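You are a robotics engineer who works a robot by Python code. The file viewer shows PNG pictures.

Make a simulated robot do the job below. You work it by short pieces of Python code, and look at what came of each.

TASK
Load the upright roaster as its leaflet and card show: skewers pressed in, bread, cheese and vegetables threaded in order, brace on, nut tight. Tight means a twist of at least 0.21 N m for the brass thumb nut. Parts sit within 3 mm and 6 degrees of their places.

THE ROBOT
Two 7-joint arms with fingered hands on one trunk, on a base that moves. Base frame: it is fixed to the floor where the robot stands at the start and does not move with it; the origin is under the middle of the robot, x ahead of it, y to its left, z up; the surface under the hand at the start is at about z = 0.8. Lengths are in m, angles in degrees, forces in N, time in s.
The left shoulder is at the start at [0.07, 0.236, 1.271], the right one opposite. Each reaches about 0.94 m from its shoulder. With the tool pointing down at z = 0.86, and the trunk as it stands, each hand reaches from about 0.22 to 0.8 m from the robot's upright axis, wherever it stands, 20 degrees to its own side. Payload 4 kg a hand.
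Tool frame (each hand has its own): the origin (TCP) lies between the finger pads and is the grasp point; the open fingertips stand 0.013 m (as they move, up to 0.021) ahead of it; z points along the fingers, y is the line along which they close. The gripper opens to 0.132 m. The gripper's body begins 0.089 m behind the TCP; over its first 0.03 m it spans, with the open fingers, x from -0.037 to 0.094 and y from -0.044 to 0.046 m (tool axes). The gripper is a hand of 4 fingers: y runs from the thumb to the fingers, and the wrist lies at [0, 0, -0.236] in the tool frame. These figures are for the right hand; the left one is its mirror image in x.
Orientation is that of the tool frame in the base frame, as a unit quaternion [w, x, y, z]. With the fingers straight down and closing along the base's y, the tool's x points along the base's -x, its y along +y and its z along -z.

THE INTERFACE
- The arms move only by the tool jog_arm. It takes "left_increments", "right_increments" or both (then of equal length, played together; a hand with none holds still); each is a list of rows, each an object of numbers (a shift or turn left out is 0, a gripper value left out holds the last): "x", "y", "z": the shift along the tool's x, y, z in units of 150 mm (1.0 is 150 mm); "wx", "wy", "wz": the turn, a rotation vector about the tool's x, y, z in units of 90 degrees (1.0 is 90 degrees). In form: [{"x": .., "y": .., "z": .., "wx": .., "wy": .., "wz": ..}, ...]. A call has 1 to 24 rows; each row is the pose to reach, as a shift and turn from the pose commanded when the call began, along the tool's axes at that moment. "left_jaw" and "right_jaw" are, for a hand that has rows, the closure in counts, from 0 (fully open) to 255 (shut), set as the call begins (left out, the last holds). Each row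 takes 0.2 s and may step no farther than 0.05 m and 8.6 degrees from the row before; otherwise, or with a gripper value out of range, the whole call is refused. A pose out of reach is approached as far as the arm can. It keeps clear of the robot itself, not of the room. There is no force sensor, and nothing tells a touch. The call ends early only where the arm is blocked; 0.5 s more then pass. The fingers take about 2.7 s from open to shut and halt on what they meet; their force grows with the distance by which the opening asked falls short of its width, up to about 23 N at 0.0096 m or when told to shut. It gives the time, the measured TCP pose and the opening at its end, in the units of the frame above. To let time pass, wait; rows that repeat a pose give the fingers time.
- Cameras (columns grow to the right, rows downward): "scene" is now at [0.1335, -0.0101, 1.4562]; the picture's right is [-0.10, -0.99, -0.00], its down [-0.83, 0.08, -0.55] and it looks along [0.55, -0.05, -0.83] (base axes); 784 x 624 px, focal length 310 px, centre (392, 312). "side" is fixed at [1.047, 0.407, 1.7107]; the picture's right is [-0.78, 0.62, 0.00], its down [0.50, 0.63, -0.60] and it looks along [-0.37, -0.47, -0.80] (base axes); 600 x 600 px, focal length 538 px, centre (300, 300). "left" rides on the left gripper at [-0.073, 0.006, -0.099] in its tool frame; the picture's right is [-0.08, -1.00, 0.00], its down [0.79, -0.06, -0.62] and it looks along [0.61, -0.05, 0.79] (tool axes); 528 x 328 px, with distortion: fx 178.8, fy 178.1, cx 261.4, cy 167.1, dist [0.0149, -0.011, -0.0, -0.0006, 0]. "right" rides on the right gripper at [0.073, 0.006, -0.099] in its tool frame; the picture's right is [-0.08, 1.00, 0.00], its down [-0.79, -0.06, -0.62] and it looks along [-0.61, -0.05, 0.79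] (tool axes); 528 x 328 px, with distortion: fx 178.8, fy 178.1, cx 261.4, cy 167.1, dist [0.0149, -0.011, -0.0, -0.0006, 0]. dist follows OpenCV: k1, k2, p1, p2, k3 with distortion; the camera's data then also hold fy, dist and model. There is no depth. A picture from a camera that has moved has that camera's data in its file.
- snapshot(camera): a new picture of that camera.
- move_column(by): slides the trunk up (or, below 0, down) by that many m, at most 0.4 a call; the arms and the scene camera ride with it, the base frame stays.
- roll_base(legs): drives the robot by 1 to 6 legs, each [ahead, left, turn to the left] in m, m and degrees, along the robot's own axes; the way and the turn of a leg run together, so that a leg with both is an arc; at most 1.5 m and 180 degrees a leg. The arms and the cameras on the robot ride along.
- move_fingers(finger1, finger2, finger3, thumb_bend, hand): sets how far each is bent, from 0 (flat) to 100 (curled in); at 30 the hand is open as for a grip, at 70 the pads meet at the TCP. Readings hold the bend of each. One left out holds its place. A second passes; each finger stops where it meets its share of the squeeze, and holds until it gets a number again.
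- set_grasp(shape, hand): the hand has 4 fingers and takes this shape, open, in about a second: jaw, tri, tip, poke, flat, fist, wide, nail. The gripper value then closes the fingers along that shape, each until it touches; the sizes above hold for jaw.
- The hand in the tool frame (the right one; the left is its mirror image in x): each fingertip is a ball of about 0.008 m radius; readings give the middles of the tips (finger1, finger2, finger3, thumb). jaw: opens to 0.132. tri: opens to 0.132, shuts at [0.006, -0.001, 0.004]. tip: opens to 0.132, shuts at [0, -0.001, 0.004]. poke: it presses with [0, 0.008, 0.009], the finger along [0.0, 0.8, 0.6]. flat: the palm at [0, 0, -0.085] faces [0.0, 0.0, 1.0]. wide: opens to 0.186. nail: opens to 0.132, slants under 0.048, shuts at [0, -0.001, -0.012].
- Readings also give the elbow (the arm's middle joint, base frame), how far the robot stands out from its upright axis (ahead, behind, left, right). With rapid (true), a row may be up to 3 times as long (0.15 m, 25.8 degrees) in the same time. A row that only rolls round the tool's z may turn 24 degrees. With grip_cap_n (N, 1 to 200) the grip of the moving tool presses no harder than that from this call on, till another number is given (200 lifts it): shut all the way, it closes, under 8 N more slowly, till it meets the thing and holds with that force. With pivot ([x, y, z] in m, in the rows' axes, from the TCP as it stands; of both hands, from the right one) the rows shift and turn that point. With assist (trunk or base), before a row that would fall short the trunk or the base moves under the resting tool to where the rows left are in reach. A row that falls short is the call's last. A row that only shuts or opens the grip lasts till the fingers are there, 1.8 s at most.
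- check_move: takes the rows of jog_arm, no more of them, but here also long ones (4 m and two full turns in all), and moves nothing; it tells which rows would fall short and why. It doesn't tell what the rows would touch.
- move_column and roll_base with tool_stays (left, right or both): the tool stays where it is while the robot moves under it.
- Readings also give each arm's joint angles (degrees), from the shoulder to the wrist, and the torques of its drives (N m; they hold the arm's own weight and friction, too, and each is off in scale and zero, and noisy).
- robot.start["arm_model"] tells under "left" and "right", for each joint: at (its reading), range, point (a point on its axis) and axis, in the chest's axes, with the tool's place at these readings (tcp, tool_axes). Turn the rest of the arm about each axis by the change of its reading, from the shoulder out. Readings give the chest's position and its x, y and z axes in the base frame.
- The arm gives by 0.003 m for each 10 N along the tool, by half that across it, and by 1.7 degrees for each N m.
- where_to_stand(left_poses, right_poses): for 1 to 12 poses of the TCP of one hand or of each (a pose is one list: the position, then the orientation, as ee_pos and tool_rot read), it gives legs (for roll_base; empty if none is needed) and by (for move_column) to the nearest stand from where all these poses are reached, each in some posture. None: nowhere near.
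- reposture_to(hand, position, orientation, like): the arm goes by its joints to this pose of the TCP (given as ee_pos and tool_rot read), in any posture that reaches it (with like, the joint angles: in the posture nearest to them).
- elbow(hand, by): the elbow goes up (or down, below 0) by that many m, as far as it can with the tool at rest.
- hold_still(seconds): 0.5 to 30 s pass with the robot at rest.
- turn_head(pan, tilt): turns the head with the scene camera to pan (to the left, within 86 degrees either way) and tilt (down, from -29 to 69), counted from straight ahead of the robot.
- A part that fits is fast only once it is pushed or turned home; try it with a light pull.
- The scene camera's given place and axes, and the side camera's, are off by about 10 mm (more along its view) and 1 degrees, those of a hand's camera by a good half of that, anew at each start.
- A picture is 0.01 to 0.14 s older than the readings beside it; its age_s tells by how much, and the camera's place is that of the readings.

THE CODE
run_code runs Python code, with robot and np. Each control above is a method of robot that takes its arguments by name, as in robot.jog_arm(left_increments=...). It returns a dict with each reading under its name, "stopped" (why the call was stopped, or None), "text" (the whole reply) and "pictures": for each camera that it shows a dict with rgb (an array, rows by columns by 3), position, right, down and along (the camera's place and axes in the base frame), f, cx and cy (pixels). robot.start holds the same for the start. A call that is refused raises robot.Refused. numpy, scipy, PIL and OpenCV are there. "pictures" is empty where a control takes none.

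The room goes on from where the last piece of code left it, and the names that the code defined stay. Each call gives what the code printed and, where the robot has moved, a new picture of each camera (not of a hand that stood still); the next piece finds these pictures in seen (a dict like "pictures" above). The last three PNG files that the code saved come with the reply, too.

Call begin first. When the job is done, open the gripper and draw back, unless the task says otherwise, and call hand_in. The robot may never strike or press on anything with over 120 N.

Request:
begin()

```text
The code runs in /workdir/runs/start0.
time_s: 0.0
left_ee_pos: [0.4855, 0.0095, 1.0565]
left_tool_rot: [-0.002, 0.0, 1.0, 0.0]
left_finger_gap: 0.1321
left_shape: jaw
left_bend: [30.0, 30.0, 30.0, 30.0]
left_fingertips: [[-0.0228, 0.0745, 0.0056], [-0.0005, 0.0743, 0.005], [0.0229, 0.0735, 0.0041], [-0.0001, -0.0761, 0.0045]]
left_joint angles: [110.9, 13.1, -98.3, 99.3, -83.2, 19.4, -94.1]
left_joint torques: [20.23, 1.13, 8.34, -1.26, -0.29, 0.09, -0.11]
left_elbow: [0.3946, 0.2811, 1.3874]
right_ee_pos: [0.4705, -0.4472, 1.0604]
right_tool_rot: [0.0, 0.0, 1.0, 0.0]
right_finger_gap: 0.1319
right_shape: jaw
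right_bend: [30.0, 30.0, 30.0, 30.0]
right_fingertips: [[0.023, 0.0742, 0.0052], [-0.0004, 0.0738, 0.0056], [-0.0235, 0.0739, 0.0045], [0.0001, -0.0751, 0.0039]]
right_joint angles: [-26.3, 126.0, 18.7, 106.8, -68.1, 26.6, 36.4]
right_joint torques: [13.32, 12.09, 7.29, -3.08, -0.04, -0.05, -0.05]
right_elbow: [0.1886, -0.5101, 1.4487]
trunk travel left (down, up): [-0.75, 0.19]
robot x, y, heading: [-0.0003, -0.0013, -0.0]
stands out: [0.586, 0.288, 0.342, 0.596]
chest position: [0.0046, -0.0022, 1.27]
chest axes: [[1.0, 0.0, -0.0034], [0.0, 1.0, 0.0015], [0.0034, -0.0015, 1.0]]
head pan, tilt: [-5.8, 56.4]
at 0 s; pictures: scene, right, left, side
```

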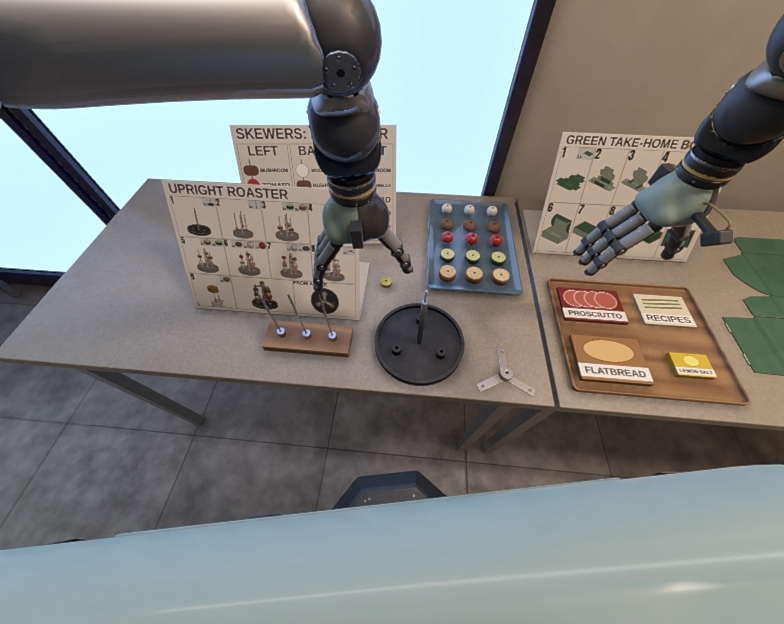

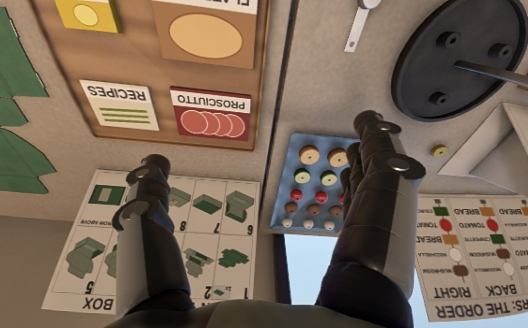

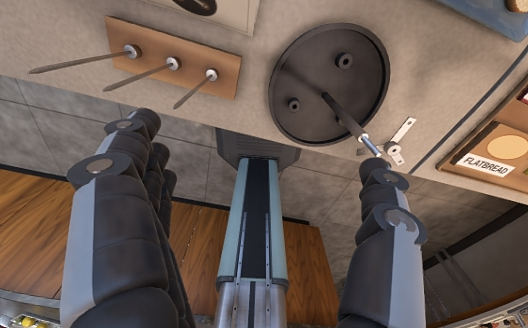

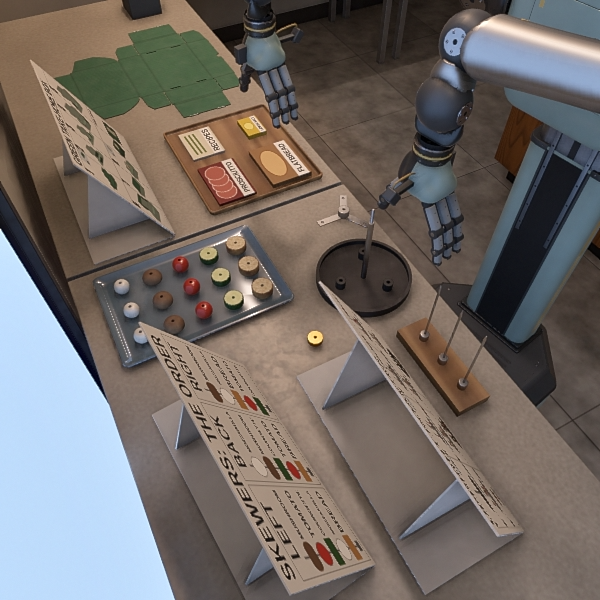

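```python
from PIL import Image
import cv2, json
print(robot.start.keys())
print(json.dumps(robot.start['arm_model'], default=lambda o: o.tolist()))
P=robot.start['pictures']
for k,v in P.items():
    print(k,{a:(b if a!='rgb' else b.shape) for a,b in v.items()})
def crop(pic,x0,y0,x1,y1,s=4,name='c.png',rot=0):
    im=Image.fromarray(pic['rgb'] if isinstance(pic,dict) else pic).crop((x0,y0,x1,y1))
    im=im.resize((int((x1-x0)*s),int((y1-y0)*s)),Image.LANCZOS)
    if rot: im=im.rotate(rot,expand=True)
    im.save(name)
crop(P['scene'],150,110,420,370,4,'a.png')
crop(P['side'],120,300,400,600,4,'b.png')
```

```text
dict_keys(['stopped', 'text', 'time_s', 'left_ee_pos', 'left_tool_rot', 'left_finger_gap', 'left_shape', 'left_bend', 'left_fingertips', 'left_joint angles', 'left_joint torques', 'left_elbow', 'right_ee_pos', 'right_tool_rot', 'right_finger_gap', 'right_shape', 'right_bend', 'right_fingertips', 'right_joint angles', 'right_joint torques', 'right_elbow', 'trunk travel left (down, up)', 'robot x, y, heading', 'stands out', 'chest position', 'chest axes', 'head pan, tilt', 'pictures', 'arm_model'])
{"left": {"at": [110.88, 13.12, -98.34, 99.3, -83.2, 19.36, -94.14], "range": [[-66.0, 170.0], [-23.0, 147.0], [-147.0, 147.0], [2.0, 144.0], [-84.0, 84.0], [-115.0, 115.0], [-172.0, 172.0]], "point": [[0.0657, 0.1642, 0.0003], [0.0657, 0.2374, 0.0002], [0.1604, 0.2611, 0.0366], [0.3895, 0.2862, 0.12], [0.4503, 0.0116, 0.1001], [0.4766, 0.0133, 0.0262], [0.4769, 0.0132, -0.0288]], "axis": [[0.0, -1.0, 0.0015], [-0.3597, 0.0014, 0.9331], [-0.9087, -0.2275, -0.3499], [0.3251, 0.1399, -0.9353], [-0.9391, -0.0689, -0.3368], [-0.0722, 0.9974, -0.0026], [-0.0057, 0.0021, 1.0]], "slides": [false, false, false, false, false, false, false], "tcp": [0.478, 0.0128, -0.2102], "tool_axes":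 [[-1.0, 0.0, -0.0057], [0.0, 1.0, -0.0021], [0.0057, -0.0021, -1.0]]}, "right": {"at": [-26.31, 126.02, 18.74, 106.84, -68.1, 26.63, 36.39], "range": [[-66.0, 170.0], [-23.0, 147.0], [-147.0, 147.0], [2.0, 144.0], [-84.0, 84.0], [-115.0, 115.0], [-172.0, 172.0]], "point": [[0.0657, -0.1604, 0.0007], [0.0657, -0.2336, 0.0009], [0.0926, -0.3178, 0.056], [0.1858, -0.5084, 0.1789], [0.4401, -0.4148, 0.1009], [0.4614, -0.4433, 0.031], [0.4617, -0.4434, -0.024]], "axis": [[0.0, -1.0, 0.0015], [-0.8979, 0.0007, 0.4401], [0.2588, -0.8081, 0.5292], [0.0487, 0.5581, 0.8284], [0.5271, -0.7188, 0.4533], [0.8053, 0.5928, 0.0036], [0.0063, -0.0024, -1.0]], "slides": [false, false, false, false, false, false, false], "tcp": [0.4628, -0.4439, -0.2054], "tool_axes": [[-1.0, 0.0005, -0.0063], [0.0005, 1.0, -0.0024], [0.0063, -0.0024, -1.0]]}}
scene {'position': array([ 0.1335, -0.0101,  1.4562]), 'right': array([-0.1008, -0.9949, -0.0011]), 'down': array([-0.8305,  0.0848, -0.5505]), 'along': array([ 0.5478, -0.0546, -0.8348]), 'f': 310.2, 'cx': 392.0, 'cy': 312.0, 'age_s': 0.114, 'rgb': (624, 784, 3)}
right {'position': array([ 0.3965, -0.4408,  1.1581]), 'right': array([7.77e-02, 9.97e-01, 1.00e-04]), 'down': array([ 0.7858, -0.0614,  0.6155]), 'along': array([ 0.6136, -0.0478, -0.7881]), 'f': 178.8, 'cx': 261.4, 'cy': 167.1, 'fy': 178.1, 'dist': array([ 0.0149, -0.011 , -0.    , -0.0006,  0.    ]), 'model': 'radial', 'age_s': 0.106, 'rgb': (328, 528, 3)}
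left {'position': array([0.5601, 0.0157, 1.1553]), 'right': array([ 7.900e-02, -9.969e-01, -5.000e-04]), 'down': array([-0.783 , -0.0625,  0.619 ]), 'along': array([-0.6171, -0.0485, -0.7855]), 'f': 178.8, 'cx': 261.4, 'cy': 167.1, 'fy': 178.1, 'dist': array([ 0.0149, -0.011 , -0.    , -0.0006,  0.    ]), 'model': 'radial', 'age_s': 0.092, 'rgb': (328, 528, 3)}
side {'position': array([1.047 , 0.407 , 1.7107]), 'right': array([-0.7842,  0.6205,  0.    ]), 'down': array([ 0.4961,  0.627 , -0.6006]), 'along': array([-0.3727, -0.471 , -0.7996]), 'f': 538.5, 'cx': 300.0, 'cy': 300.0, 'age_s': 0.106, 'rgb': (600, 600, 3)}
at 0 s; pictures: a.png, b.png
```

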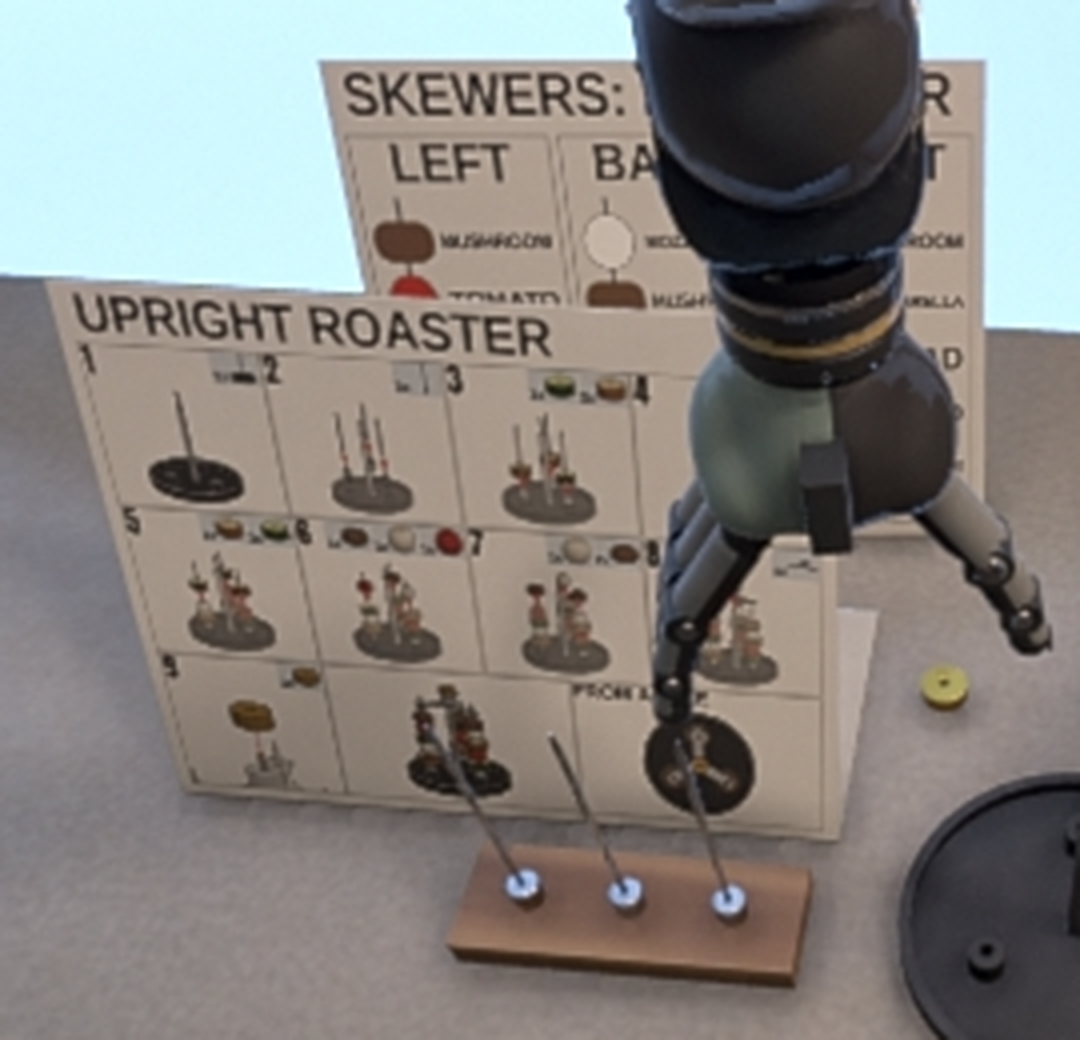

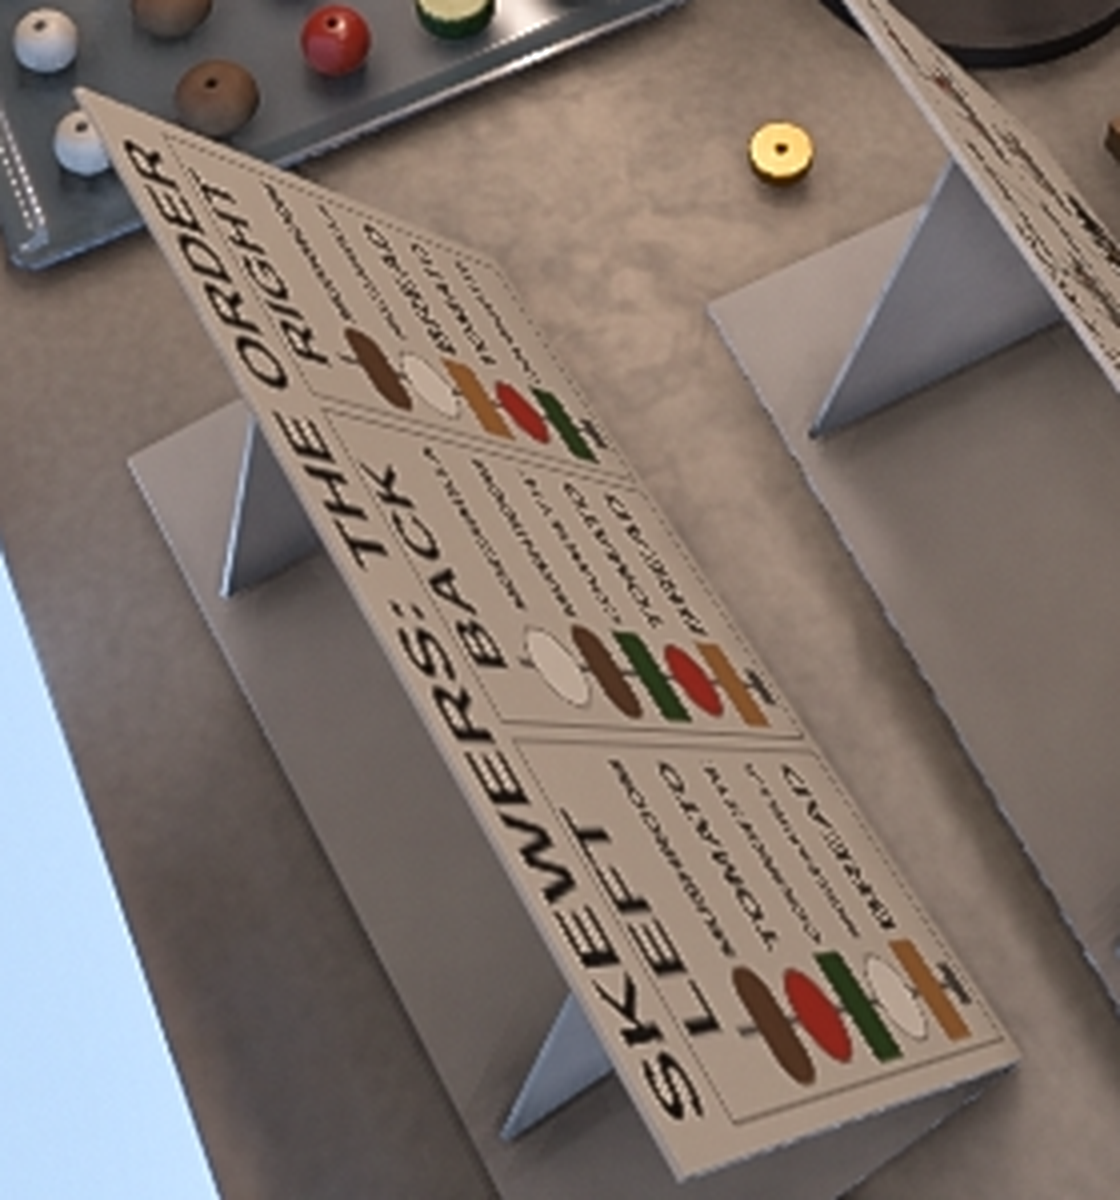

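```python
import time
from scipy.spatial.transform import Rotation as Rot
print([m for m in dir(robot) if not m.startswith('_')])
crop(P['scene'],360,180,560,410,5,'a.png')
crop(P['side'],290,180,510,430,5,'b.png')
crop(P['left'],0,0,528,200,3,'c.png')
```

```text
['Refused', 'start']
at 0 s; pictures: a.png, b.png, c.png
```

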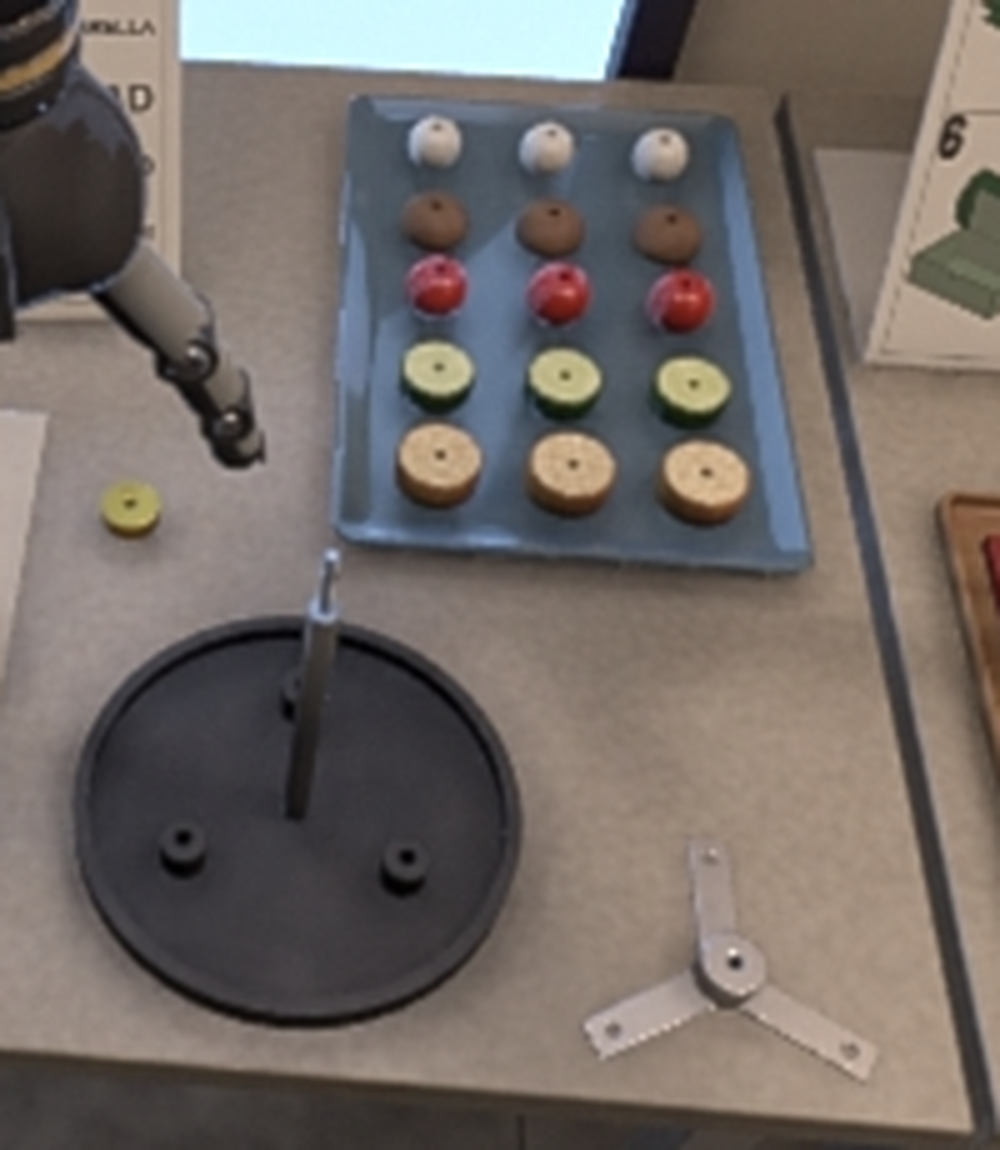

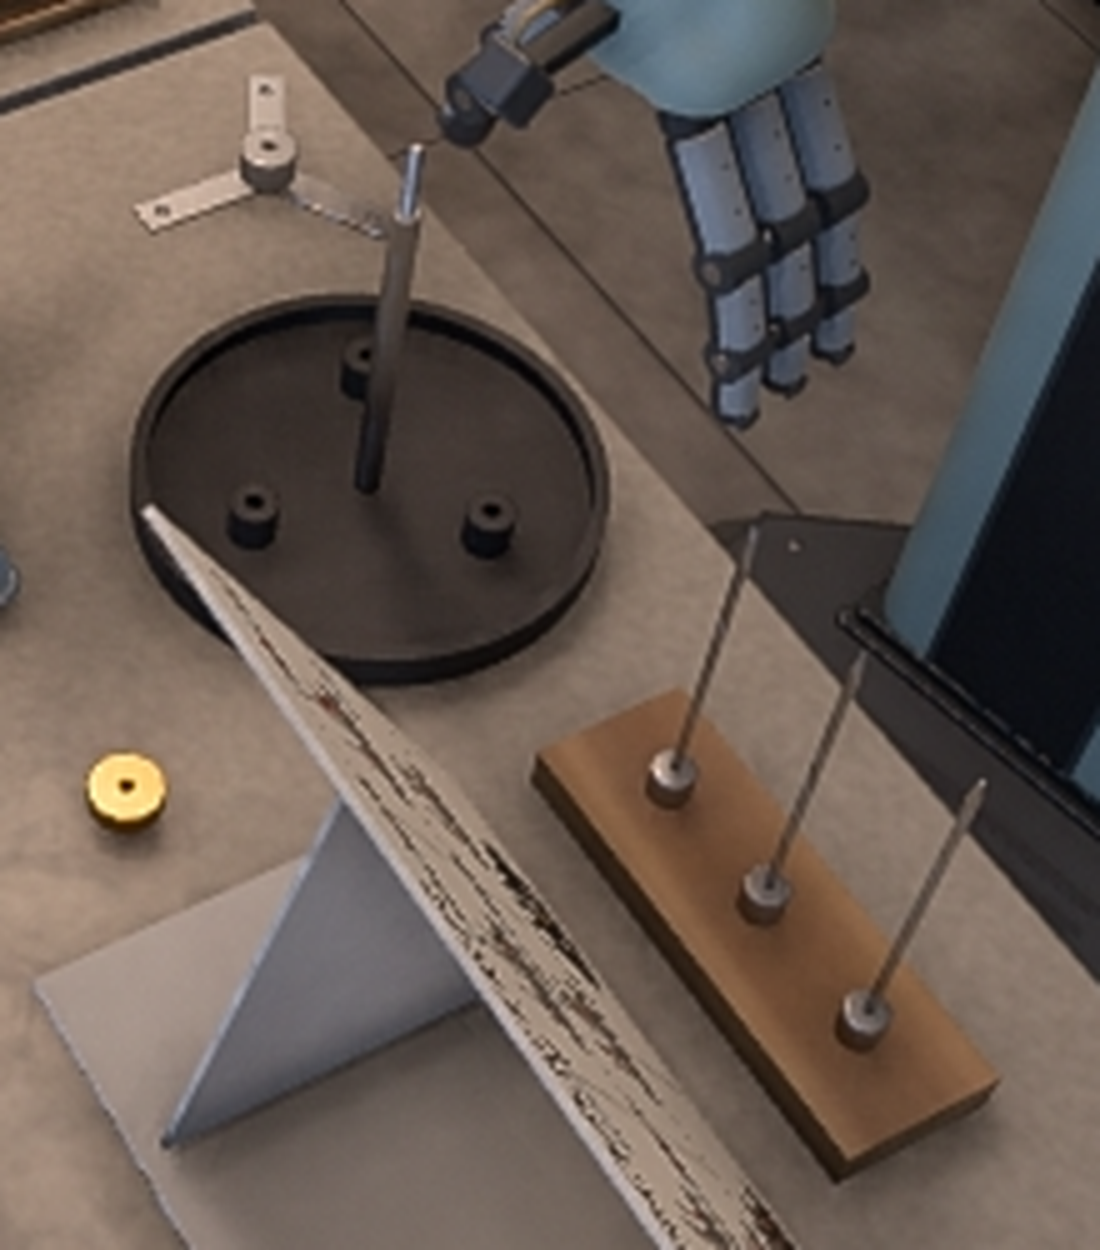

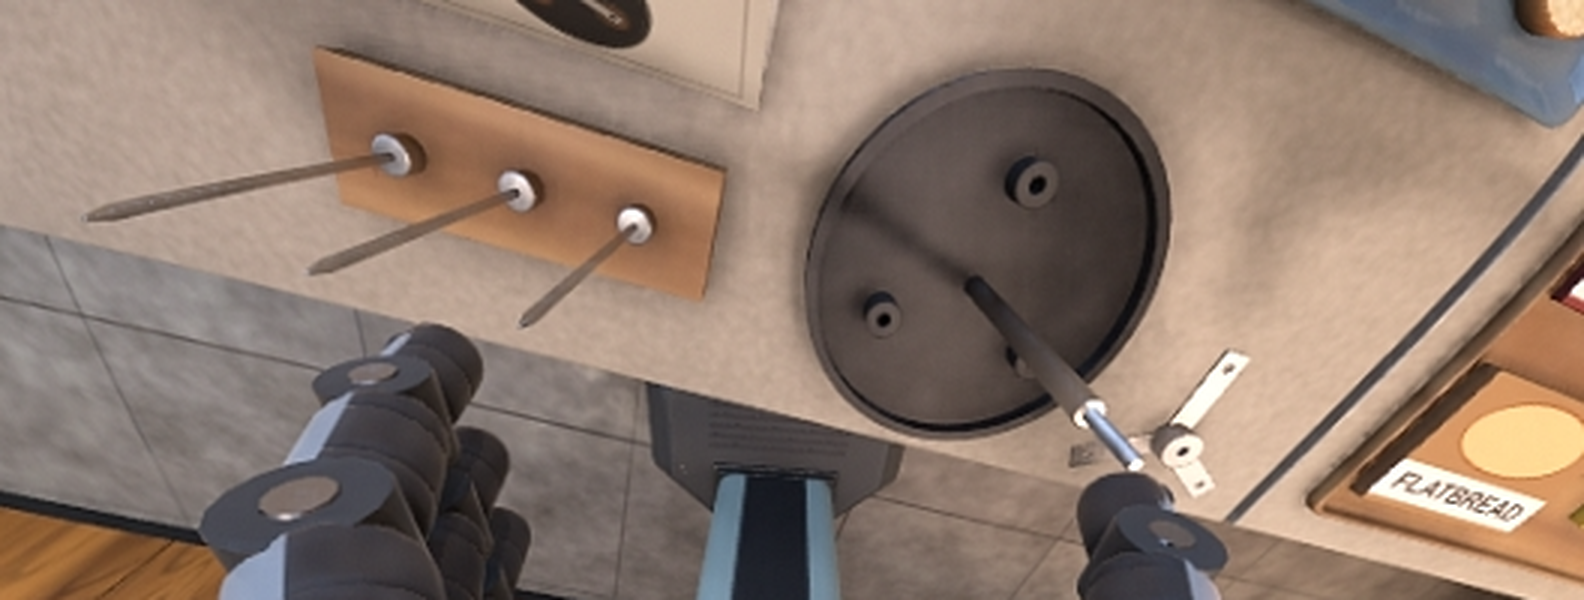

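```python
lib = r'''
import numpy as np, cv2, pickle, time
from PIL import Image, ImageDraw
from scipy.spatial.transform import Rotation as Rot
from scipy.optimize import least_squares
np.set_printoptions(precision=4,suppress=True,linewidth=160)
def q2R(q): return Rot.from_quat([q[1],q[2],q[3],q[0]]).as_matrix()
def R2q(R):
    q=Rot.from_matrix(R).as_quat(); return [float(q[3]),float(q[0]),float(q[1]),float(q[2])]
def camR(c):
    R=np.array([c['right'],c['down'],c['along']]).T
    u,s,vt=np.linalg.svd(R); return u@vt
def camK(c): return np.array([[c['f'],0,c['cx']],[0,c.get('fy',c['f']),c['cy']],[0,0,1.]])
def proj(c,X):
    X=np.asarray(X,float); one=X.ndim==1
    X=np.atleast_2d(X)
    Y=(X-np.array(c['position']))@camR(c)
    x=Y[:,0]/Y[:,2]; y=Y[:,1]/Y[:,2]
    if 'dist' in c:
        k1,k2,p1,p2,k3=c['dist']; r2=x*x+y*y; g=1+k1*r2+k2*r2*r2+k3*r2**3
        x,y=x*g+2*p1*x*y+p2*(r2+2*x*x), y*g+p1*(r2+2*y*y)+2*p2*x*y
    o=np.stack([c['f']*x+c['cx'],c.get('fy',c['f'])*y+c['cy']],1)
    return o[0] if one else o
def ray(c,uv):
    x0=(uv[0]-c['cx'])/c['f']; y0=(uv[1]-c['cy'])/c.get('fy',c['f']); x,y=x0,y0
    if 'dist' in c:
        k1,k2,p1,p2,k3=c['dist']
        for i in range(12):
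            r2=x*x+y*y; g=1+k1*r2+k2*r2*r2+k3*r2**3
            x,y=(x0-2*p1*x*y-p2*(r2+2*x*x))/g,(y0-p1*(r2+2*y*y)-2*p2*x*y)/g
    d=camR(c)@np.array([x,y,1.]); return d/np.linalg.norm(d)
def onz(c,uv,z):
    d=ray(c,uv); p=np.array(c['position']); return p+d*(z-p[2])/d[2]
def tri(obs):
    A=np.zeros((3,3)); b=np.zeros(3)
    for c,uv in obs:
        d=ray(c,uv); M=np.eye(3)-np.outer(d,d); A+=M; b+=M@np.array(c['position'])
    X=np.linalg.solve(A,b)
    return X,np.array([proj(c,X)-np.array(uv) for c,uv in obs]).round(1).tolist()
def crop(pic,x0,y0,x1,y1,s=4,name='c.png',rot=0,marks=None,grid=0,gain=1.0):
    a=pic['rgb'] if isinstance(pic,dict) else pic
    if gain!=1.0: a=(255*(a/255.)**(1/gain)).astype(np.uint8)
    x0,y0,x1,y1=[int(round(v)) for v in (x0,y0,x1,y1)]
    im=Image.fromarray(a).crop((x0,y0,x1,y1))
    im=im.resize((int((x1-x0)*s),int((y1-y0)*s)),Image.BICUBIC)
    d=ImageDraw.Draw(im)
    if grid:
        for x in range(-(-x0//grid)*grid,x1,grid):
            X=(x-x0+.5)*s; d.line([X,0,X,8],fill=(255,255,0)); d.text((X+2,8),str(x),fill=(255,255,0))
        for y in range(-(-y0//grid)*grid,y1,grid):
            Y=(y-y0+.5)*s; d.line([0,Y,8,Y],fill=(255,255,0)); d.text((10,Y-5),str(y),fill=(255,255,0))
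    if marks is not None:
        for m in marks:
            X=(m[0]-x0+.5)*s; Y=(m[1]-y0+.5)*s
            col=m[2] if len(m)>2 else (0,255,0)
            d.ellipse([X-1.5,Y-1.5,X+1.5,Y+1.5],fill=col)
    if rot: im=im.rotate(rot,expand=True)
    if name: im.save(name)
    return im
def sheet(ims,name,cols=None):
    cols=cols or len(ims); w=max(i.width for i in ims); h=max(i.height for i in ims)
    rows=-(-len(ims)//cols); S=Image.new('RGB',(w*cols+4*(cols-1),h*rows+4*(rows-1)),(255,255,255))
    for k,i in enumerate(ims): S.paste(i,((k%cols)*(w+4),(k//cols)*(h+4)))
    S.save(name)
'''
open('lib.py','w').write(lib); exec(lib)
S,D,L,Rr=P['scene'],P['side'],P['left'],P['right']
sc=lambda x,y:(360+x/5-.5,180+y/5-.5)
sd=lambda x,y:(290+x/5-.5,180+y/5-.5)
lf=lambda x,y:(x/3-.5,y/3-.5)
s4=lambda x,y:(150+x/4-.5,110+y/4-.5)
pts={'sockL':[(S,sc(183,838)),(D,sd(491,511)),(L,lf(884,318))],
'sockR':[(S,sc(407,857)),(D,sd(367,353))],
'sockB':[(D,sd(255,501)),(L,lf(1038,185))],
'posttop':[(S,sc(331,554)),(D,sd(417,148)),(L,lf(1137,465))],
'postsh':[(S,sc(323,613)),(D,sd(406,215)),(L,lf(1090,411))],
'postbase':[(S,sc(296,813)),(D,sd(367,485)),(L,lf(974,285))],
'nut':[(S,sc(129,503)),(D,sd(126,786))],
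'brace':[(S,sc(735,961)),(D,sd(268,146)),(L,lf(1181,451))],
'sk1tip':[(S,s4(680,740)),(D,sd(756,524)),(L,lf(521,326))],
'sk2tip':[(S,s4(551,735)),(D,sd(865,648)),(L,lf(309,272))],
'sk3tip':[(D,sd(983,780)),(L,lf(83,218))],
'sk1c':[(S,s4(729,899)),(D,sd(675,772)),(L,lf(634,226))],
'sk2c':[(S,s4(624,892)),(D,sd(767,888)),(L,lf(517,191))],
'sk3c':[(S,s4(522,884)),(D,sd(868,1012)),(L,lf(391,155))],
}
for k,v in pts.items(): print(k,*tri(v))
for k,uv in dict(b1=(439,455),b2=(573,464),b3=(706,472),c1=(438,368),t1=(437,265),m1=(436,206),z1=(435,126),z3=(663,139)).items(): print(k,onz(S,sc(*uv),0.82))
for uv in [(163,180),(198,307),(359,318),(231,125),(396,125),(395,243)]: print(uv,onz(S,uv,0.8))
```

```text
sockL [ 0.4518 -0.0496  0.8182] [[-0.6, 1.4], [-1.8, -3.0], [-2.4, -2.2]]
sockR [ 0.4339 -0.1474  0.8164] [[-1.9, 1.1], [-1.8, -1.4]]
sockB [ 0.5229 -0.1225  0.8054] [[-2.5, -2.0], [-4.5, 0.9]]
posttop [ 0.4709 -0.1035  1.0028] [[-1.3, 0.7], [-1.7, -4.4], [-6.0, -4.3]]
postsh [ 0.4706 -0.1045  0.9655] [[-0.8, 0.7], [-1.7, -4.0], [-5.2, -3.3]]
postbase [ 0.4701 -0.1059  0.7975] [[-0.7, 1.3], [-2.0, -3.4], [-2.9, -2.2]]
nut [ 0.6606 -0.0404  0.8072] [[-1.6, 0.9], [-2.0, -1.5]]
brace [ 0.372  -0.2839  0.815 ] [[-1.0, 0.3], [-1.2, -4.6], [-3.7, -2.8]]
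sk1tip [0.494  0.0963 0.9826] [[-2.4, 1.8], [-1.9, -2.6], [-0.9, -3.5]]
sk2tip [0.5049 0.1569 0.9818] [[-2.0, 1.3], [-1.5, -1.9], [-0.7, -3.0]]
sk3tip [0.5141 0.2197 0.9802] [[0.4, -0.3], [0.2, -0.9]]
sk1c [0.4941 0.0968 0.8271] [[-1.2, 1.9], [-1.9, -2.4], [-1.8, -2.8]]
sk2c [0.5056 0.1568 0.827 ] [[-0.9, 1.7], [-1.6, -1.9], [-1.9, -2.6]]
sk3c [0.5168 0.2166 0.8277] [[-1.2, 1.6], [-1.7, -1.7], [-1.9, -2.5]]
b1 [ 0.6691 -0.2134  0.82  ]
b2 [ 0.6555 -0.2836  0.82  ]
b3 [ 0.6428 -0.3529  0.82  ]
c1 [ 0.7323 -0.2256  0.82  ]
t1 [ 0.8145 -0.2415  0.82  ]
m1 [ 0.8656 -0.2511  0.82  ]
z1 [ 0.9402 -0.2654  0.82  ]
z3 [ 0.913  -0.4062  0.82  ]
(163, 180) [1.201  0.6943 0.8   ]
(198, 307) [0.6299 0.4402 0.8   ]
(359, 318) [0.5546 0.031  0.8   ]
(231, 125) [1.5713 0.5263 0.8   ]
(396, 125) [ 1.4997 -0.1647  0.8   ]
(395, 243) [ 0.8074 -0.0866  0.8   ]
at 0 s; pictures: none, as the robot has not moved
```

```python
lib2 = r'''
ST={'last':robot.start}
CMD={}
LOG=[]
def upd(r):
    if 'left_ee_pos' in r: ST['last']=r
    return r
def pose(h,r=None):
    r=r or ST['last']; return np.array(r[h+'_ee_pos'],float), q2R(r[h+'_tool_rot'])
def sync(h): CMD[h]=pose(h)
def show(h,r=None):
    r=r or ST['last']; p,R=pose(h,r)
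    e=p-CMD[h][0]; w=np.degrees(Rot.from_matrix(R@CMD[h][1].T).as_rotvec())
    print(h,'t',r['time_s'],'p',p,'err mm',(e*1e3).round(1),'deg',w.round(2),'gap',r[h+'_finger_gap'],'q',r[h+'_joint angles'],'stop',r.get('stopped'))
def mkrows(p0,R0,way,step=0.03,astep=6.0):
    rows=[]; poses=[]; pa,Ra=p0,R0
    for w in way:
        pb=np.array(w[0],float); Rb=Ra if w[1] is None else w[1]
        st=w[2] if len(w)>2 else step
        rv=Rot.from_matrix(Ra.T@Rb).as_rotvec()
        n=max(1,int(np.ceil(max(np.linalg.norm(pb-pa)/st,np.degrees(np.linalg.norm(rv))/astep)-1e-9)))
        for i in range(1,n+1):
            poses.append((pa+(pb-pa)*i/n, Ra@Rot.from_rotvec(rv*i/n).as_matrix()))
        pa,Ra=pb,Rb
    return poses
def torows(p0,R0,poses):
    rows=[]
    for p,R in poses:
        d=R0.T@(p-p0)/0.15; w=np.degrees(Rot.from_matrix(R0.T@R).as_rotvec())/90
        rows.append(dict(x=float(d[0]),y=float(d[1]),z=float(d[2]),wx=float(w[0]),wy=float(w[1]),wz=float(w[2])))
    return rows
def play(h,poses,jaw=None,verbose=True,**kw):
    i=0; r=None
    while i<len(poses):
        p0,R0=CMD[h]; ch=[]
        for ps in poses[i:i+24]:
            if ch and np.degrees(Rot.from_matrix(R0.T@ps[1]).magnitude())>85: break
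            ch.append(ps)
        a={h+'_increments':torows(p0,R0,ch)}
        if jaw is not None and i==0: a[h+'_jaw']=jaw
        r=upd(robot.jog_arm(**a,**kw)); CMD[h]=ch[-1]; i+=len(ch); LOG.append(r['text'])
        if r.get('stopped'):
            print('STOPPED',r['stopped']); show(h); sync(h); raise RuntimeError('stopped: '+str(r['stopped']))
    if verbose: show(h)
    return r
def path(h,way,step=0.03,astep=6.0,jaw=None,verbose=True,**kw):
    return play(h,mkrows(*CMD[h],way,step,astep),jaw,verbose,**kw)
def move(h,p=None,R=None,step=0.03,astep=6.0,jaw=None,verbose=True,**kw):
    return path(h,[(CMD[h][0] if p is None else p,R)],step,astep,jaw,verbose,**kw)
def rel(h,d,**kw): return move(h,CMD[h][0]+np.array(d,float),**kw)
def check(h,way):
    ps=mkrows(*CMD[h],way,0.08,15)
    return robot.check_move(**{h+'_increments':torows(*CMD[h],ps[:24])})['text']
def Rz(a): return Rot.from_euler('z',a,degrees=True).as_matrix()
def Ry(a): return Rot.from_euler('y',a,degrees=True).as_matrix()
def Rx(a): return Rot.from_euler('x',a,degrees=True).as_matrix()
RD=np.diag([-1.,1,-1])
def ori(h,yaw,tilt):
    # fingers point toward azimuth yaw, tilt from straight down; camera on top
    R=Rz(yaw)@Ry(-tilt)@RD
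    return R if h=='right' else R@Rz(180)
def snap(c):
    r=robot.snapshot(camera=c); return r['pictures'][c]
'''
open('lib2.py','w').write(lib2); exec(lib2)
sync('left'); sync('right')
r=rel('left',[0,0,0.07])
print(r['text']); print(r['pictures'].keys())
r2=robot.snapshot(camera='left'); print(r2.keys(), r2['text'])
```

```text
left t 1.6 p [0.4845 0.0099 1.1269] err mm [-1.   0.4  0.4] deg [ 0.11 -0.   -0.  ] gap 0.1321 q [124.3, 12.1, -104.1, 98.2, -78.7, 32.1, -94.8] stop None
time_s: 1.6
left_ee_pos: [0.4845, 0.0099, 1.1269]
left_tool_rot: [-0.002, 0.0, 1.0, 0.001]
left_finger_gap: 0.1321
left_shape: jaw
left_bend: [30.0, 30.0, 30.0, 30.0]
left_fingertips: [[-0.0228, 0.0745, 0.0056], [-0.0005, 0.0743, 0.005], [0.0229, 0.0735, 0.0041], [-0.0001, -0.0761, 0.0045]]
left_joint angles: [124.3, 12.1, -104.1, 98.2, -78.7, 32.1, -94.8]
left_joint torques: [19.62, 2.61, 7.87, -2.18, -0.38, 0.08, -0.08]
left_elbow: [0.3591, 0.2781, 1.4597]
right_ee_pos: [0.4707, -0.4473, 1.0603]
right_tool_rot: [-0.001, 0.0, 1.0, 0.001]
right_finger_gap: 0.1319
right_shape: jaw
right_bend: [30.0, 30.0, 30.0, 30.0]
right_fingertips: [[0.023, 0.0742, 0.0052], [-0.0004, 0.0738, 0.0056], [-0.0235, 0.0739, 0.0045], [0.0001, -0.0751, 0.0039]]
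right_joint angles: [-26.6, 126.0, 18.8, 106.7, -67.9, 26.6, 36.4]
right_joint torques: [12.88, 12.01, 7.56, -3.84, 0.05, -0.02, -0.09]
right_elbow: [0.1937, -0.5088, 1.4465]
left joints allow a turn about the tool's z of: [80.0, -260.0]
trunk travel left (down, up): [-0.75, 0.19]
robot x, y, heading: [-0.0003, -0.0013, -0.0]
stands out: [0.585, 0.288, 0.34, 0.596]
chest position: [0.004, -0.0016, 1.2716]
chest axes: [[1.0, 0.0, -0.0032], [0.0, 1.0, 0.0015], [0.0032, -0.0015, 1.0]]
head pan, tilt: [-5.8, 56.4]
dict_keys([])
dict_keys(['stopped', 'text', 'taken', 'pictures']) taken
at 2 s; pictures: scene, left, side
```

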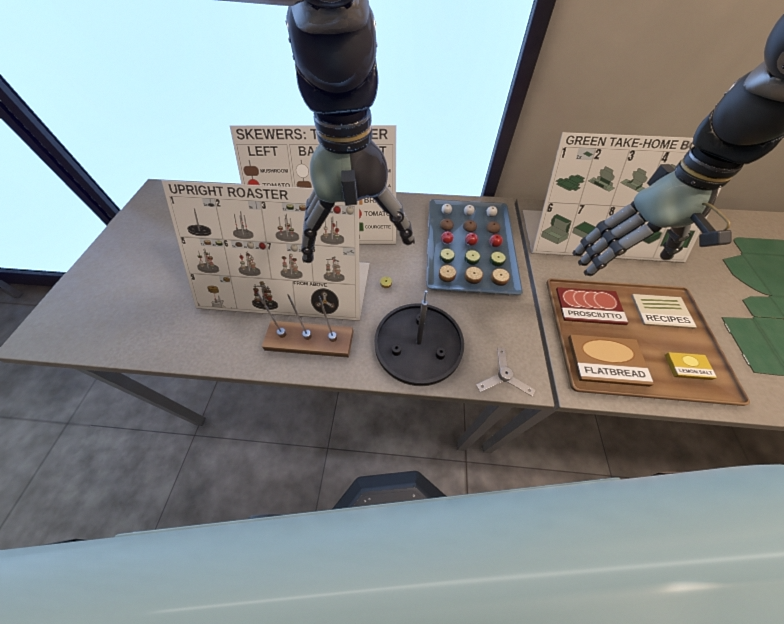

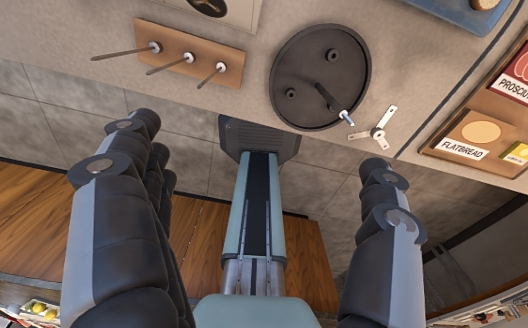

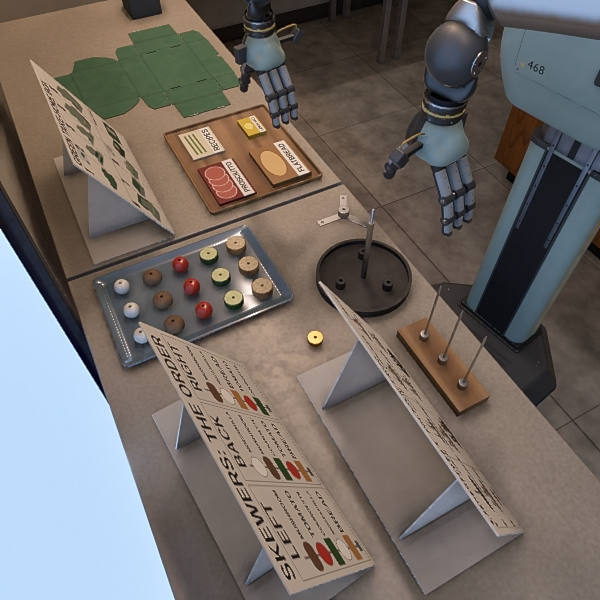

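```python
lib3=r'''
def ori(h,yaw,tilt):
    R=Rz(yaw)@Ry(-tilt)@RD
    return R if h=='left' else R@Rz(180)
AM=robot.start['arm_model']
def rodr(a,t):
    K=np.array([[0,-a[2],a[1]],[a[2],0,-a[0]],[-a[1],a[0],0]]); return np.eye(3)+np.sin(t)*K+(1-np.cos(t))*K@K
def fk(h,q,chest=None):
    m=AM[h]; R=np.eye(3); t=np.zeros(3); pts=[]; ax=[]
    for i in range(7):
        a=np.array(m['axis'][i]); a=a/np.linalg.norm(a); p=np.array(m['point'][i])
        pts.append(R@p+t); ax.append(R@a)
        Ri=rodr(a,np.radians(q[i]-m['at'][i])); t=R@(p-Ri@p)+t; R=R@Ri
    p=R@np.array(m['tcp'])+t; Rt=R@np.array(m['tool_axes']).T
    if chest is None: chest=(np.array(ST['last']['chest position']),np.array(ST['last']['chest axes']).T)
    c,C=chest
    return c+C@p, C@Rt, np.array([c+C@x for x in pts]), np.array([C@a for a in ax])
def jac(h,q,chest=None):
    p,R,pts,ax=fk(h,q,chest)
    return np.vstack([np.cross(ax,p-pts).T,ax.T])
def ik(h,p,R,q0=None,chest=None,wm=0.003):
    rg=np.array(AM[h]['range']); mid=rg.mean(1); half=(rg[:,1]-rg[:,0])/2
    q=np.array(ST['last'][h+'_joint angles'] if q0 is None else q0,float); q=np.clip(q,rg[:,0]+1.01,rg[:,1]-1.01)
    def f(q):
        pp,RR,_,_=fk(h,q,chest)
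        return np.r_[(pp-p)*3,Rot.from_matrix(RR@R.T).as_rotvec(),wm*((q-mid)/half)**3]
    s=least_squares(f,q,bounds=(rg[:,0]+1,rg[:,1]-1),x_scale=50,max_nfev=60)
    e=f(s.x); mg=np.minimum(s.x-rg[:,0],rg[:,1]-s.x).min()
    return s.x.round(1),round(np.linalg.norm(e[:3])/3*1e3,1),round(np.degrees(np.linalg.norm(e[3:6])),1),round(mg,1),fk(h,s.x,chest)[2][3].round(2)
'''
open('lib3.py','w').write(lib3); exec(lib3)
for h in ['left','right']:
    p,R,pts,ax=fk(h,ST['last'][h+'_joint angles']); print(p,pose(h)[0]); print(pts)
crop(seen['scene'],160,175,370,325,7,'a.png')
S,D=P['scene'],P['side']
print('leaflet TL',tri([(S,(163,180)),(D,(501,537))]))
print('leaflet BR',onz(S,(359,318),.79),'BL',onz(S,(198,307),.79))
print('leaflet TR',tri([(seen['scene'],(357,196)),(D,(320,282))]))
print('card TL',tri([(S,(231,125)),(D,(290,595))]))
print('card TR',tri([(S,(396,125)),(D,(139,323))]))
for yaw in [0,30,60,90]:
  for tilt in [45,70,90]:
    print(yaw,tilt,ik('right',np.array([0.47,-0.105,0.95]),ori('right',yaw,tilt),[20,30,0,90,0,0,0]))
```

```text
[0.4809 0.0129 1.1286] [0.4845 0.0099 1.1269]
[[0.0697 0.1626 1.2719]
 [0.0697 0.2358 1.2719]
 [0.1539 0.2576 1.3293]
 [0.3598 0.2789 1.4606]
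 [0.4387 0.0098 1.4314]
 [0.4803 0.0132 1.365 ]
 [0.4804 0.0131 1.31  ]]
[ 0.4669 -0.445   1.0626] [ 0.4707 -0.4473  1.0603]
[[ 0.0697 -0.162   1.2718]
 [ 0.0697 -0.2352  1.2719]
 [ 0.097  -0.3195  1.3267]
 [ 0.1912 -0.5103  1.4485]
 [ 0.4452 -0.417   1.3691]
 [ 0.4663 -0.4452  1.299 ]
 [ 0.4664 -0.4451  1.244 ]]
leaflet TL (array([0.7774, 0.4231, 1.06  ]), [[-3.9, 0.4], [-6.5, -2.4]])
leaflet BR [0.561  0.0316 0.79  ] BL [0.6374 0.447  0.79  ]
leaflet TR (array([0.6933, 0.0083, 1.0515]), [[-0.8, 0.5], [-1.0, -0.8]])
card TL (array([0.9997, 0.3204, 1.0591]), [[-2.6, 0.9], [-5.5, -3.6]])
card TR (array([ 0.955 , -0.0986,  1.0577]), [[-1.8, 1.7], [-2.7, -3.0]])
0 45 (array([-11.6, -22. , -33. , 136. ,  83. , -51. ,  10.1]), np.float64(9.6), np.float64(2.0), np.float64(1.0), array([ 0.03, -0.09,  0.96]))
0 70 (array([-19.4,  10.1, -45. , 134.2,  54.6, -30.1,  65.5]), np.float64(0.0), np.float64(0.0), np.float64(9.8), array([-0.02, -0.27,  0.94]))
0 90 (array([-20.4,  17.7, -47.1, 123. ,  49.4,  -1.5,  82.9]), np.float64(0.0), np.float64(0.0), np.float64(21.0), array([-0.03, -0.32,  0.95]))
30 45 (array([ -6.8,  -6.2, -21.3, 138.8,  60.3, -90.9,  17.4]), np.float64(0.0), np.float64(0.0), np.float64(5.2), array([ 0.06, -0.19,  0.93]))
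30 70 (array([-23.6,  30.3, -13.4, 136.7, -12.5, -31.5, 115.1]), np.float64(0.0), np.float64(0.0), np.float64(7.3), array([-0.02, -0.4 ,  0.98]))
30 90 (array([-25.8,  34.1, -23.1, 125.9,   6.8,   0.7, 107.3]), np.float64(0.0), np.float64(0.0), np.float64(18.1), array([-0.03, -0.42,  0.99]))
60 45 (array([ 30.1,  57.3, -38.1, 128.8, -58.2, -16.9, 163.5]), np.float64(0.0), np.float64(0.0), np.float64(8.5), array([ 0.19, -0.52,  1.11]))
60 70 (array([ -7.6,  44.1,  -7. , 123.7, -45.2,  -1.6, 131.7]), np.float64(0.0), np.float64(0.0), np.float64(20.3), array([ 0.07, -0.47,  1.02]))
60 90 (array([-14.1,  34.4,  -4. , 113. , -40.4,  19.6, 116. ]), np.float64(0.0), np.float64(0.0), np.float64(31.0), array([ 0.03, -0.43,  0.98]))
90 45 (array([ 59.1,  58.1, -66.8, 112.2, -58.1,  13.4, 140.4]), np.float64(0.0), np.float64(0.0), np.float64(25.9), array([ 0.25, -0.51,  1.18]))
90 70 (array([ 30.1,  55.2, -41.4, 102.2, -54.1,  30.5, 123.4]), np.float64(0.0), np.float64(0.0), np.float64(29.9), array([ 0.2 , -0.51,  1.1 ]))
90 90 (array([ 25.1,  51.6, -44.1,  91.5, -44.5,  50.5, 116.9]), np.float64(0.0), np.float64(0.0), np.float64(39.5), array([ 0.19, -0.49,  1.07]))
at 2 s; pictures: a.png
```

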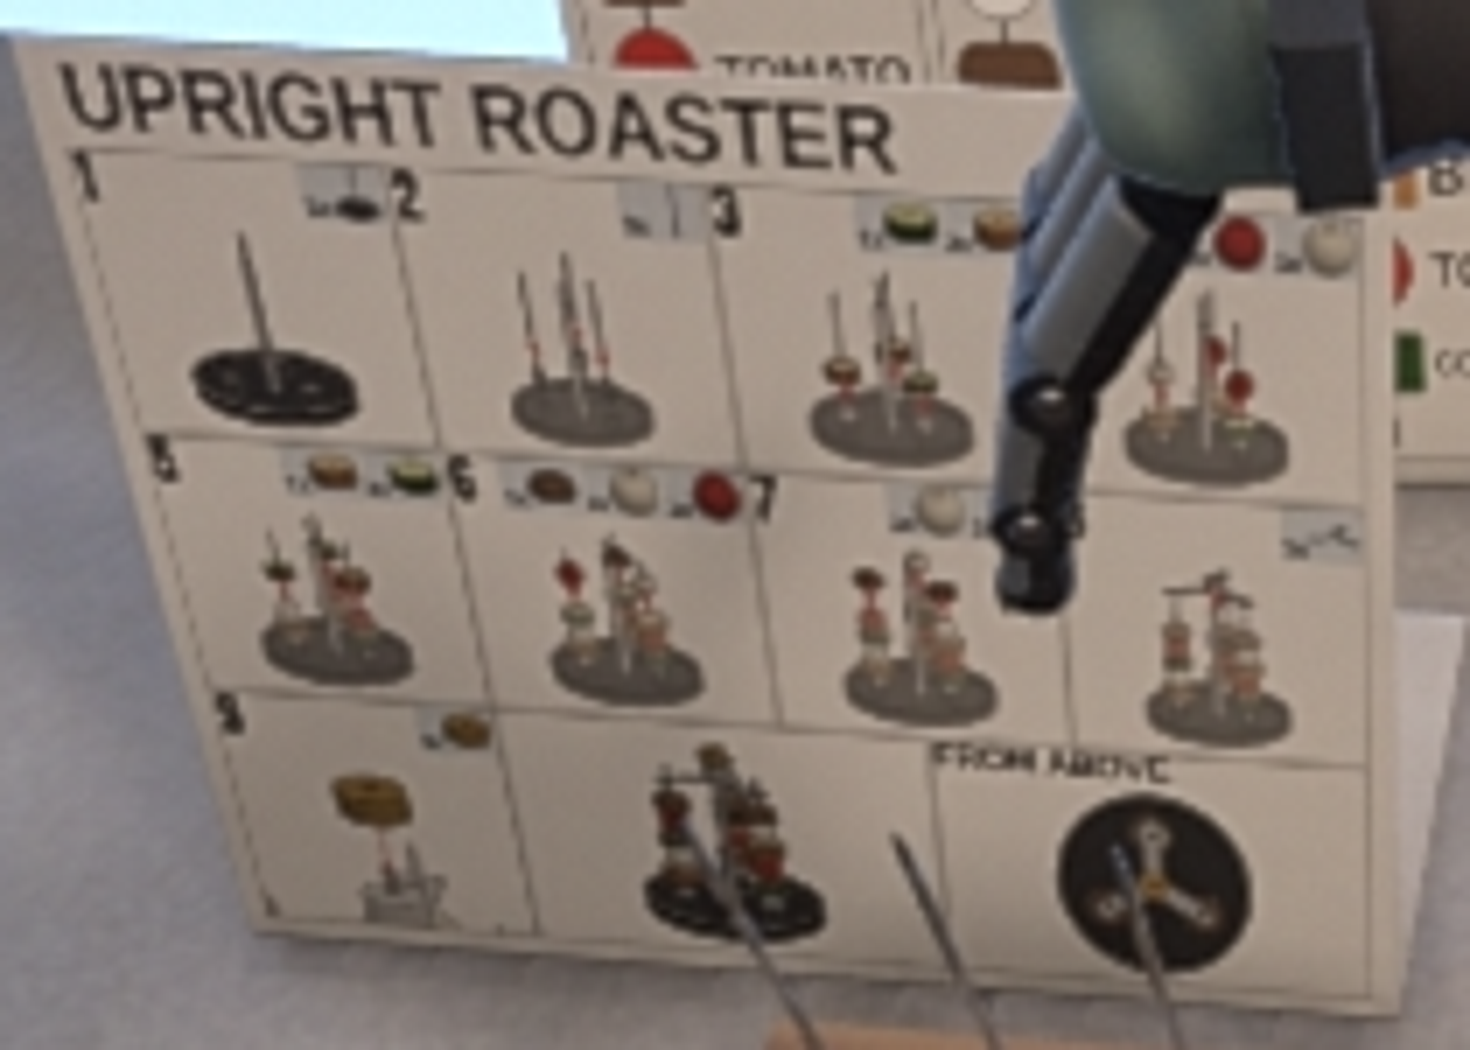

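```python
print(ik('left',np.array([0.55,0.22,1.10]),ori('left',-15,80)))
way=[([0.48,0.15,1.15],ori('left',-20,30)),([0.55,0.22,1.12],ori('left',-15,80))]
print(check('left',way))
```

```text
(array([ 127.4,   72.2, -146. ,  143. ,    3.6,  -50.3, -171. ]), np.float64(31.4), np.float64(8.1), np.float64(1.0), array([0.18, 0.56, 1.33]))
left hand would fall short: row 5, 6, 7 (row 5: joint 4 at its end (1 is at the shoulder); short by 0.025 m and 12.0 degrees; another posture of the arm reaches the last pose; with assist the robot looks for a place from which the rows are in reach)
left fingertips at the last pose, as now bent (base frame): [[0.576, 0.29, 1.143], [0.572, 0.291, 1.121], [0.568, 0.293, 1.098], [0.532, 0.147, 1.121]]
at 2 s; pictures: scene, side
```

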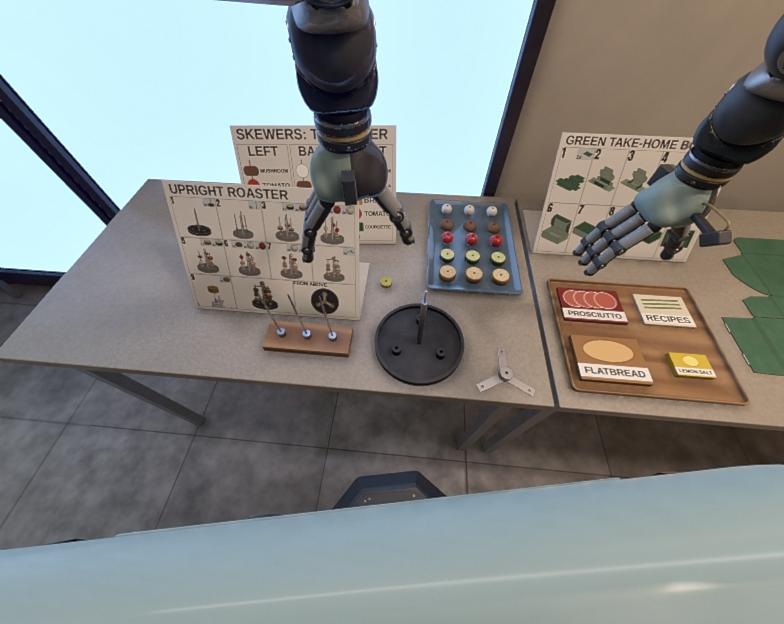

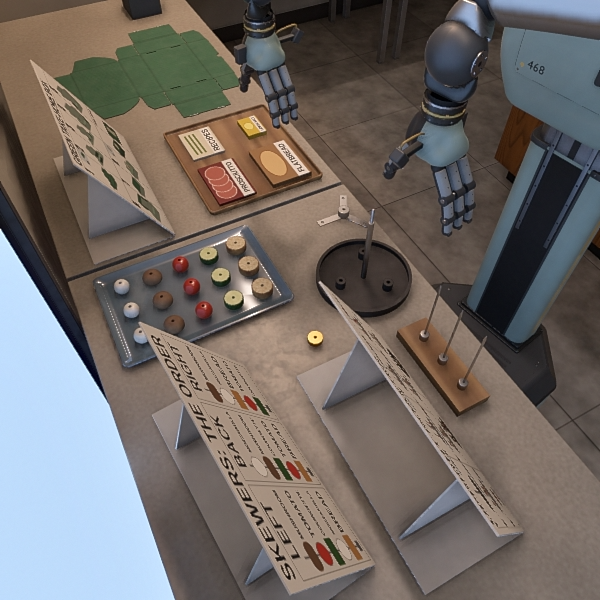

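```python
print(check('left',[([0.47,0.10,1.15],ori('left',-50,20)),([0.47,0.10,1.10],ori('left',-60,70))]))
print(check('left',[([0.47,0.10,1.15],ori('left',-50,20)),([0.47,0.10,1.10],ori('left',-60,70)),([0.40,0.10,1.05],ori('left',-60,90)),([0.40,0.15,0.88],ori('left',-40,90)),([0.494,0.096,0.88],ori('left',-25,90))]))
# right: turn about the vertical so the camera comes to the far side
print(check('right',[([0.47,-0.44,1.08],Rz(90)@RD),([0.47,-0.44,1.08],Rz(180)@RD),([0.47,-0.35,1.08],ori('right',60,50))]))
print(check('right',[([0.47,-0.44,1.08],Rz(-90)@RD),([0.47,-0.44,1.08],ori('right',60,0)),([0.47,-0.35,1.08],ori('right',60,50))]))
```

```text
left hand would fall short: row 8 (row 8: joint 3, 7 at its end (1 is at the shoulder); short by 0.013 m and 13.0 degrees; another posture of the arm reaches the last pose; with assist the robot looks for a place from which the rows are in reach)
left fingertips at the last pose, as now bent (base frame): [[0.539, 0.127, 1.121], [0.535, 0.134, 1.099], [0.531, 0.141, 1.078], [0.404, 0.06, 1.099]]
left hand would fall short: row 8, 9, 10, 11, 12, 13, 14, 15 (row 8: joint 3, 7 at its end (1 is at the shoulder); short by 0.013 m and 13.0 degrees; another posture of the arm reaches the last pose; with assist the robot looks for a place from which the rows are in reach)
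left fingertips at the last pose, as now bent (base frame): [[0.529, 0.162, 0.904], [0.529, 0.162, 0.881], [0.529, 0.162, 0.858], [0.465, 0.027, 0.881]]
right hand would fall short: row 13, 14, 15, 16 (row 13: joint 5, 7 at its end (1 is at the shoulder); short by 0.002 m and 31.0 degrees; another posture of the arm reaches the last pose; with assist the robot looks for a place from which the rows are in reach)
right fingertips at the last pose, as now bent (base frame): [[0.542, -0.37, 1.096], [0.534, -0.382, 1.078], [0.527, -0.395, 1.06], [0.405, -0.309, 1.078]]
every row is in reach
right fingertips at the last pose, as now bent (base frame): [[0.542, -0.37, 1.096], [0.534, -0.382, 1.078], [0.527, -0.395, 1.06], [0.405, -0.309, 1.078]]
at 2 s; pictures: scene, side
```

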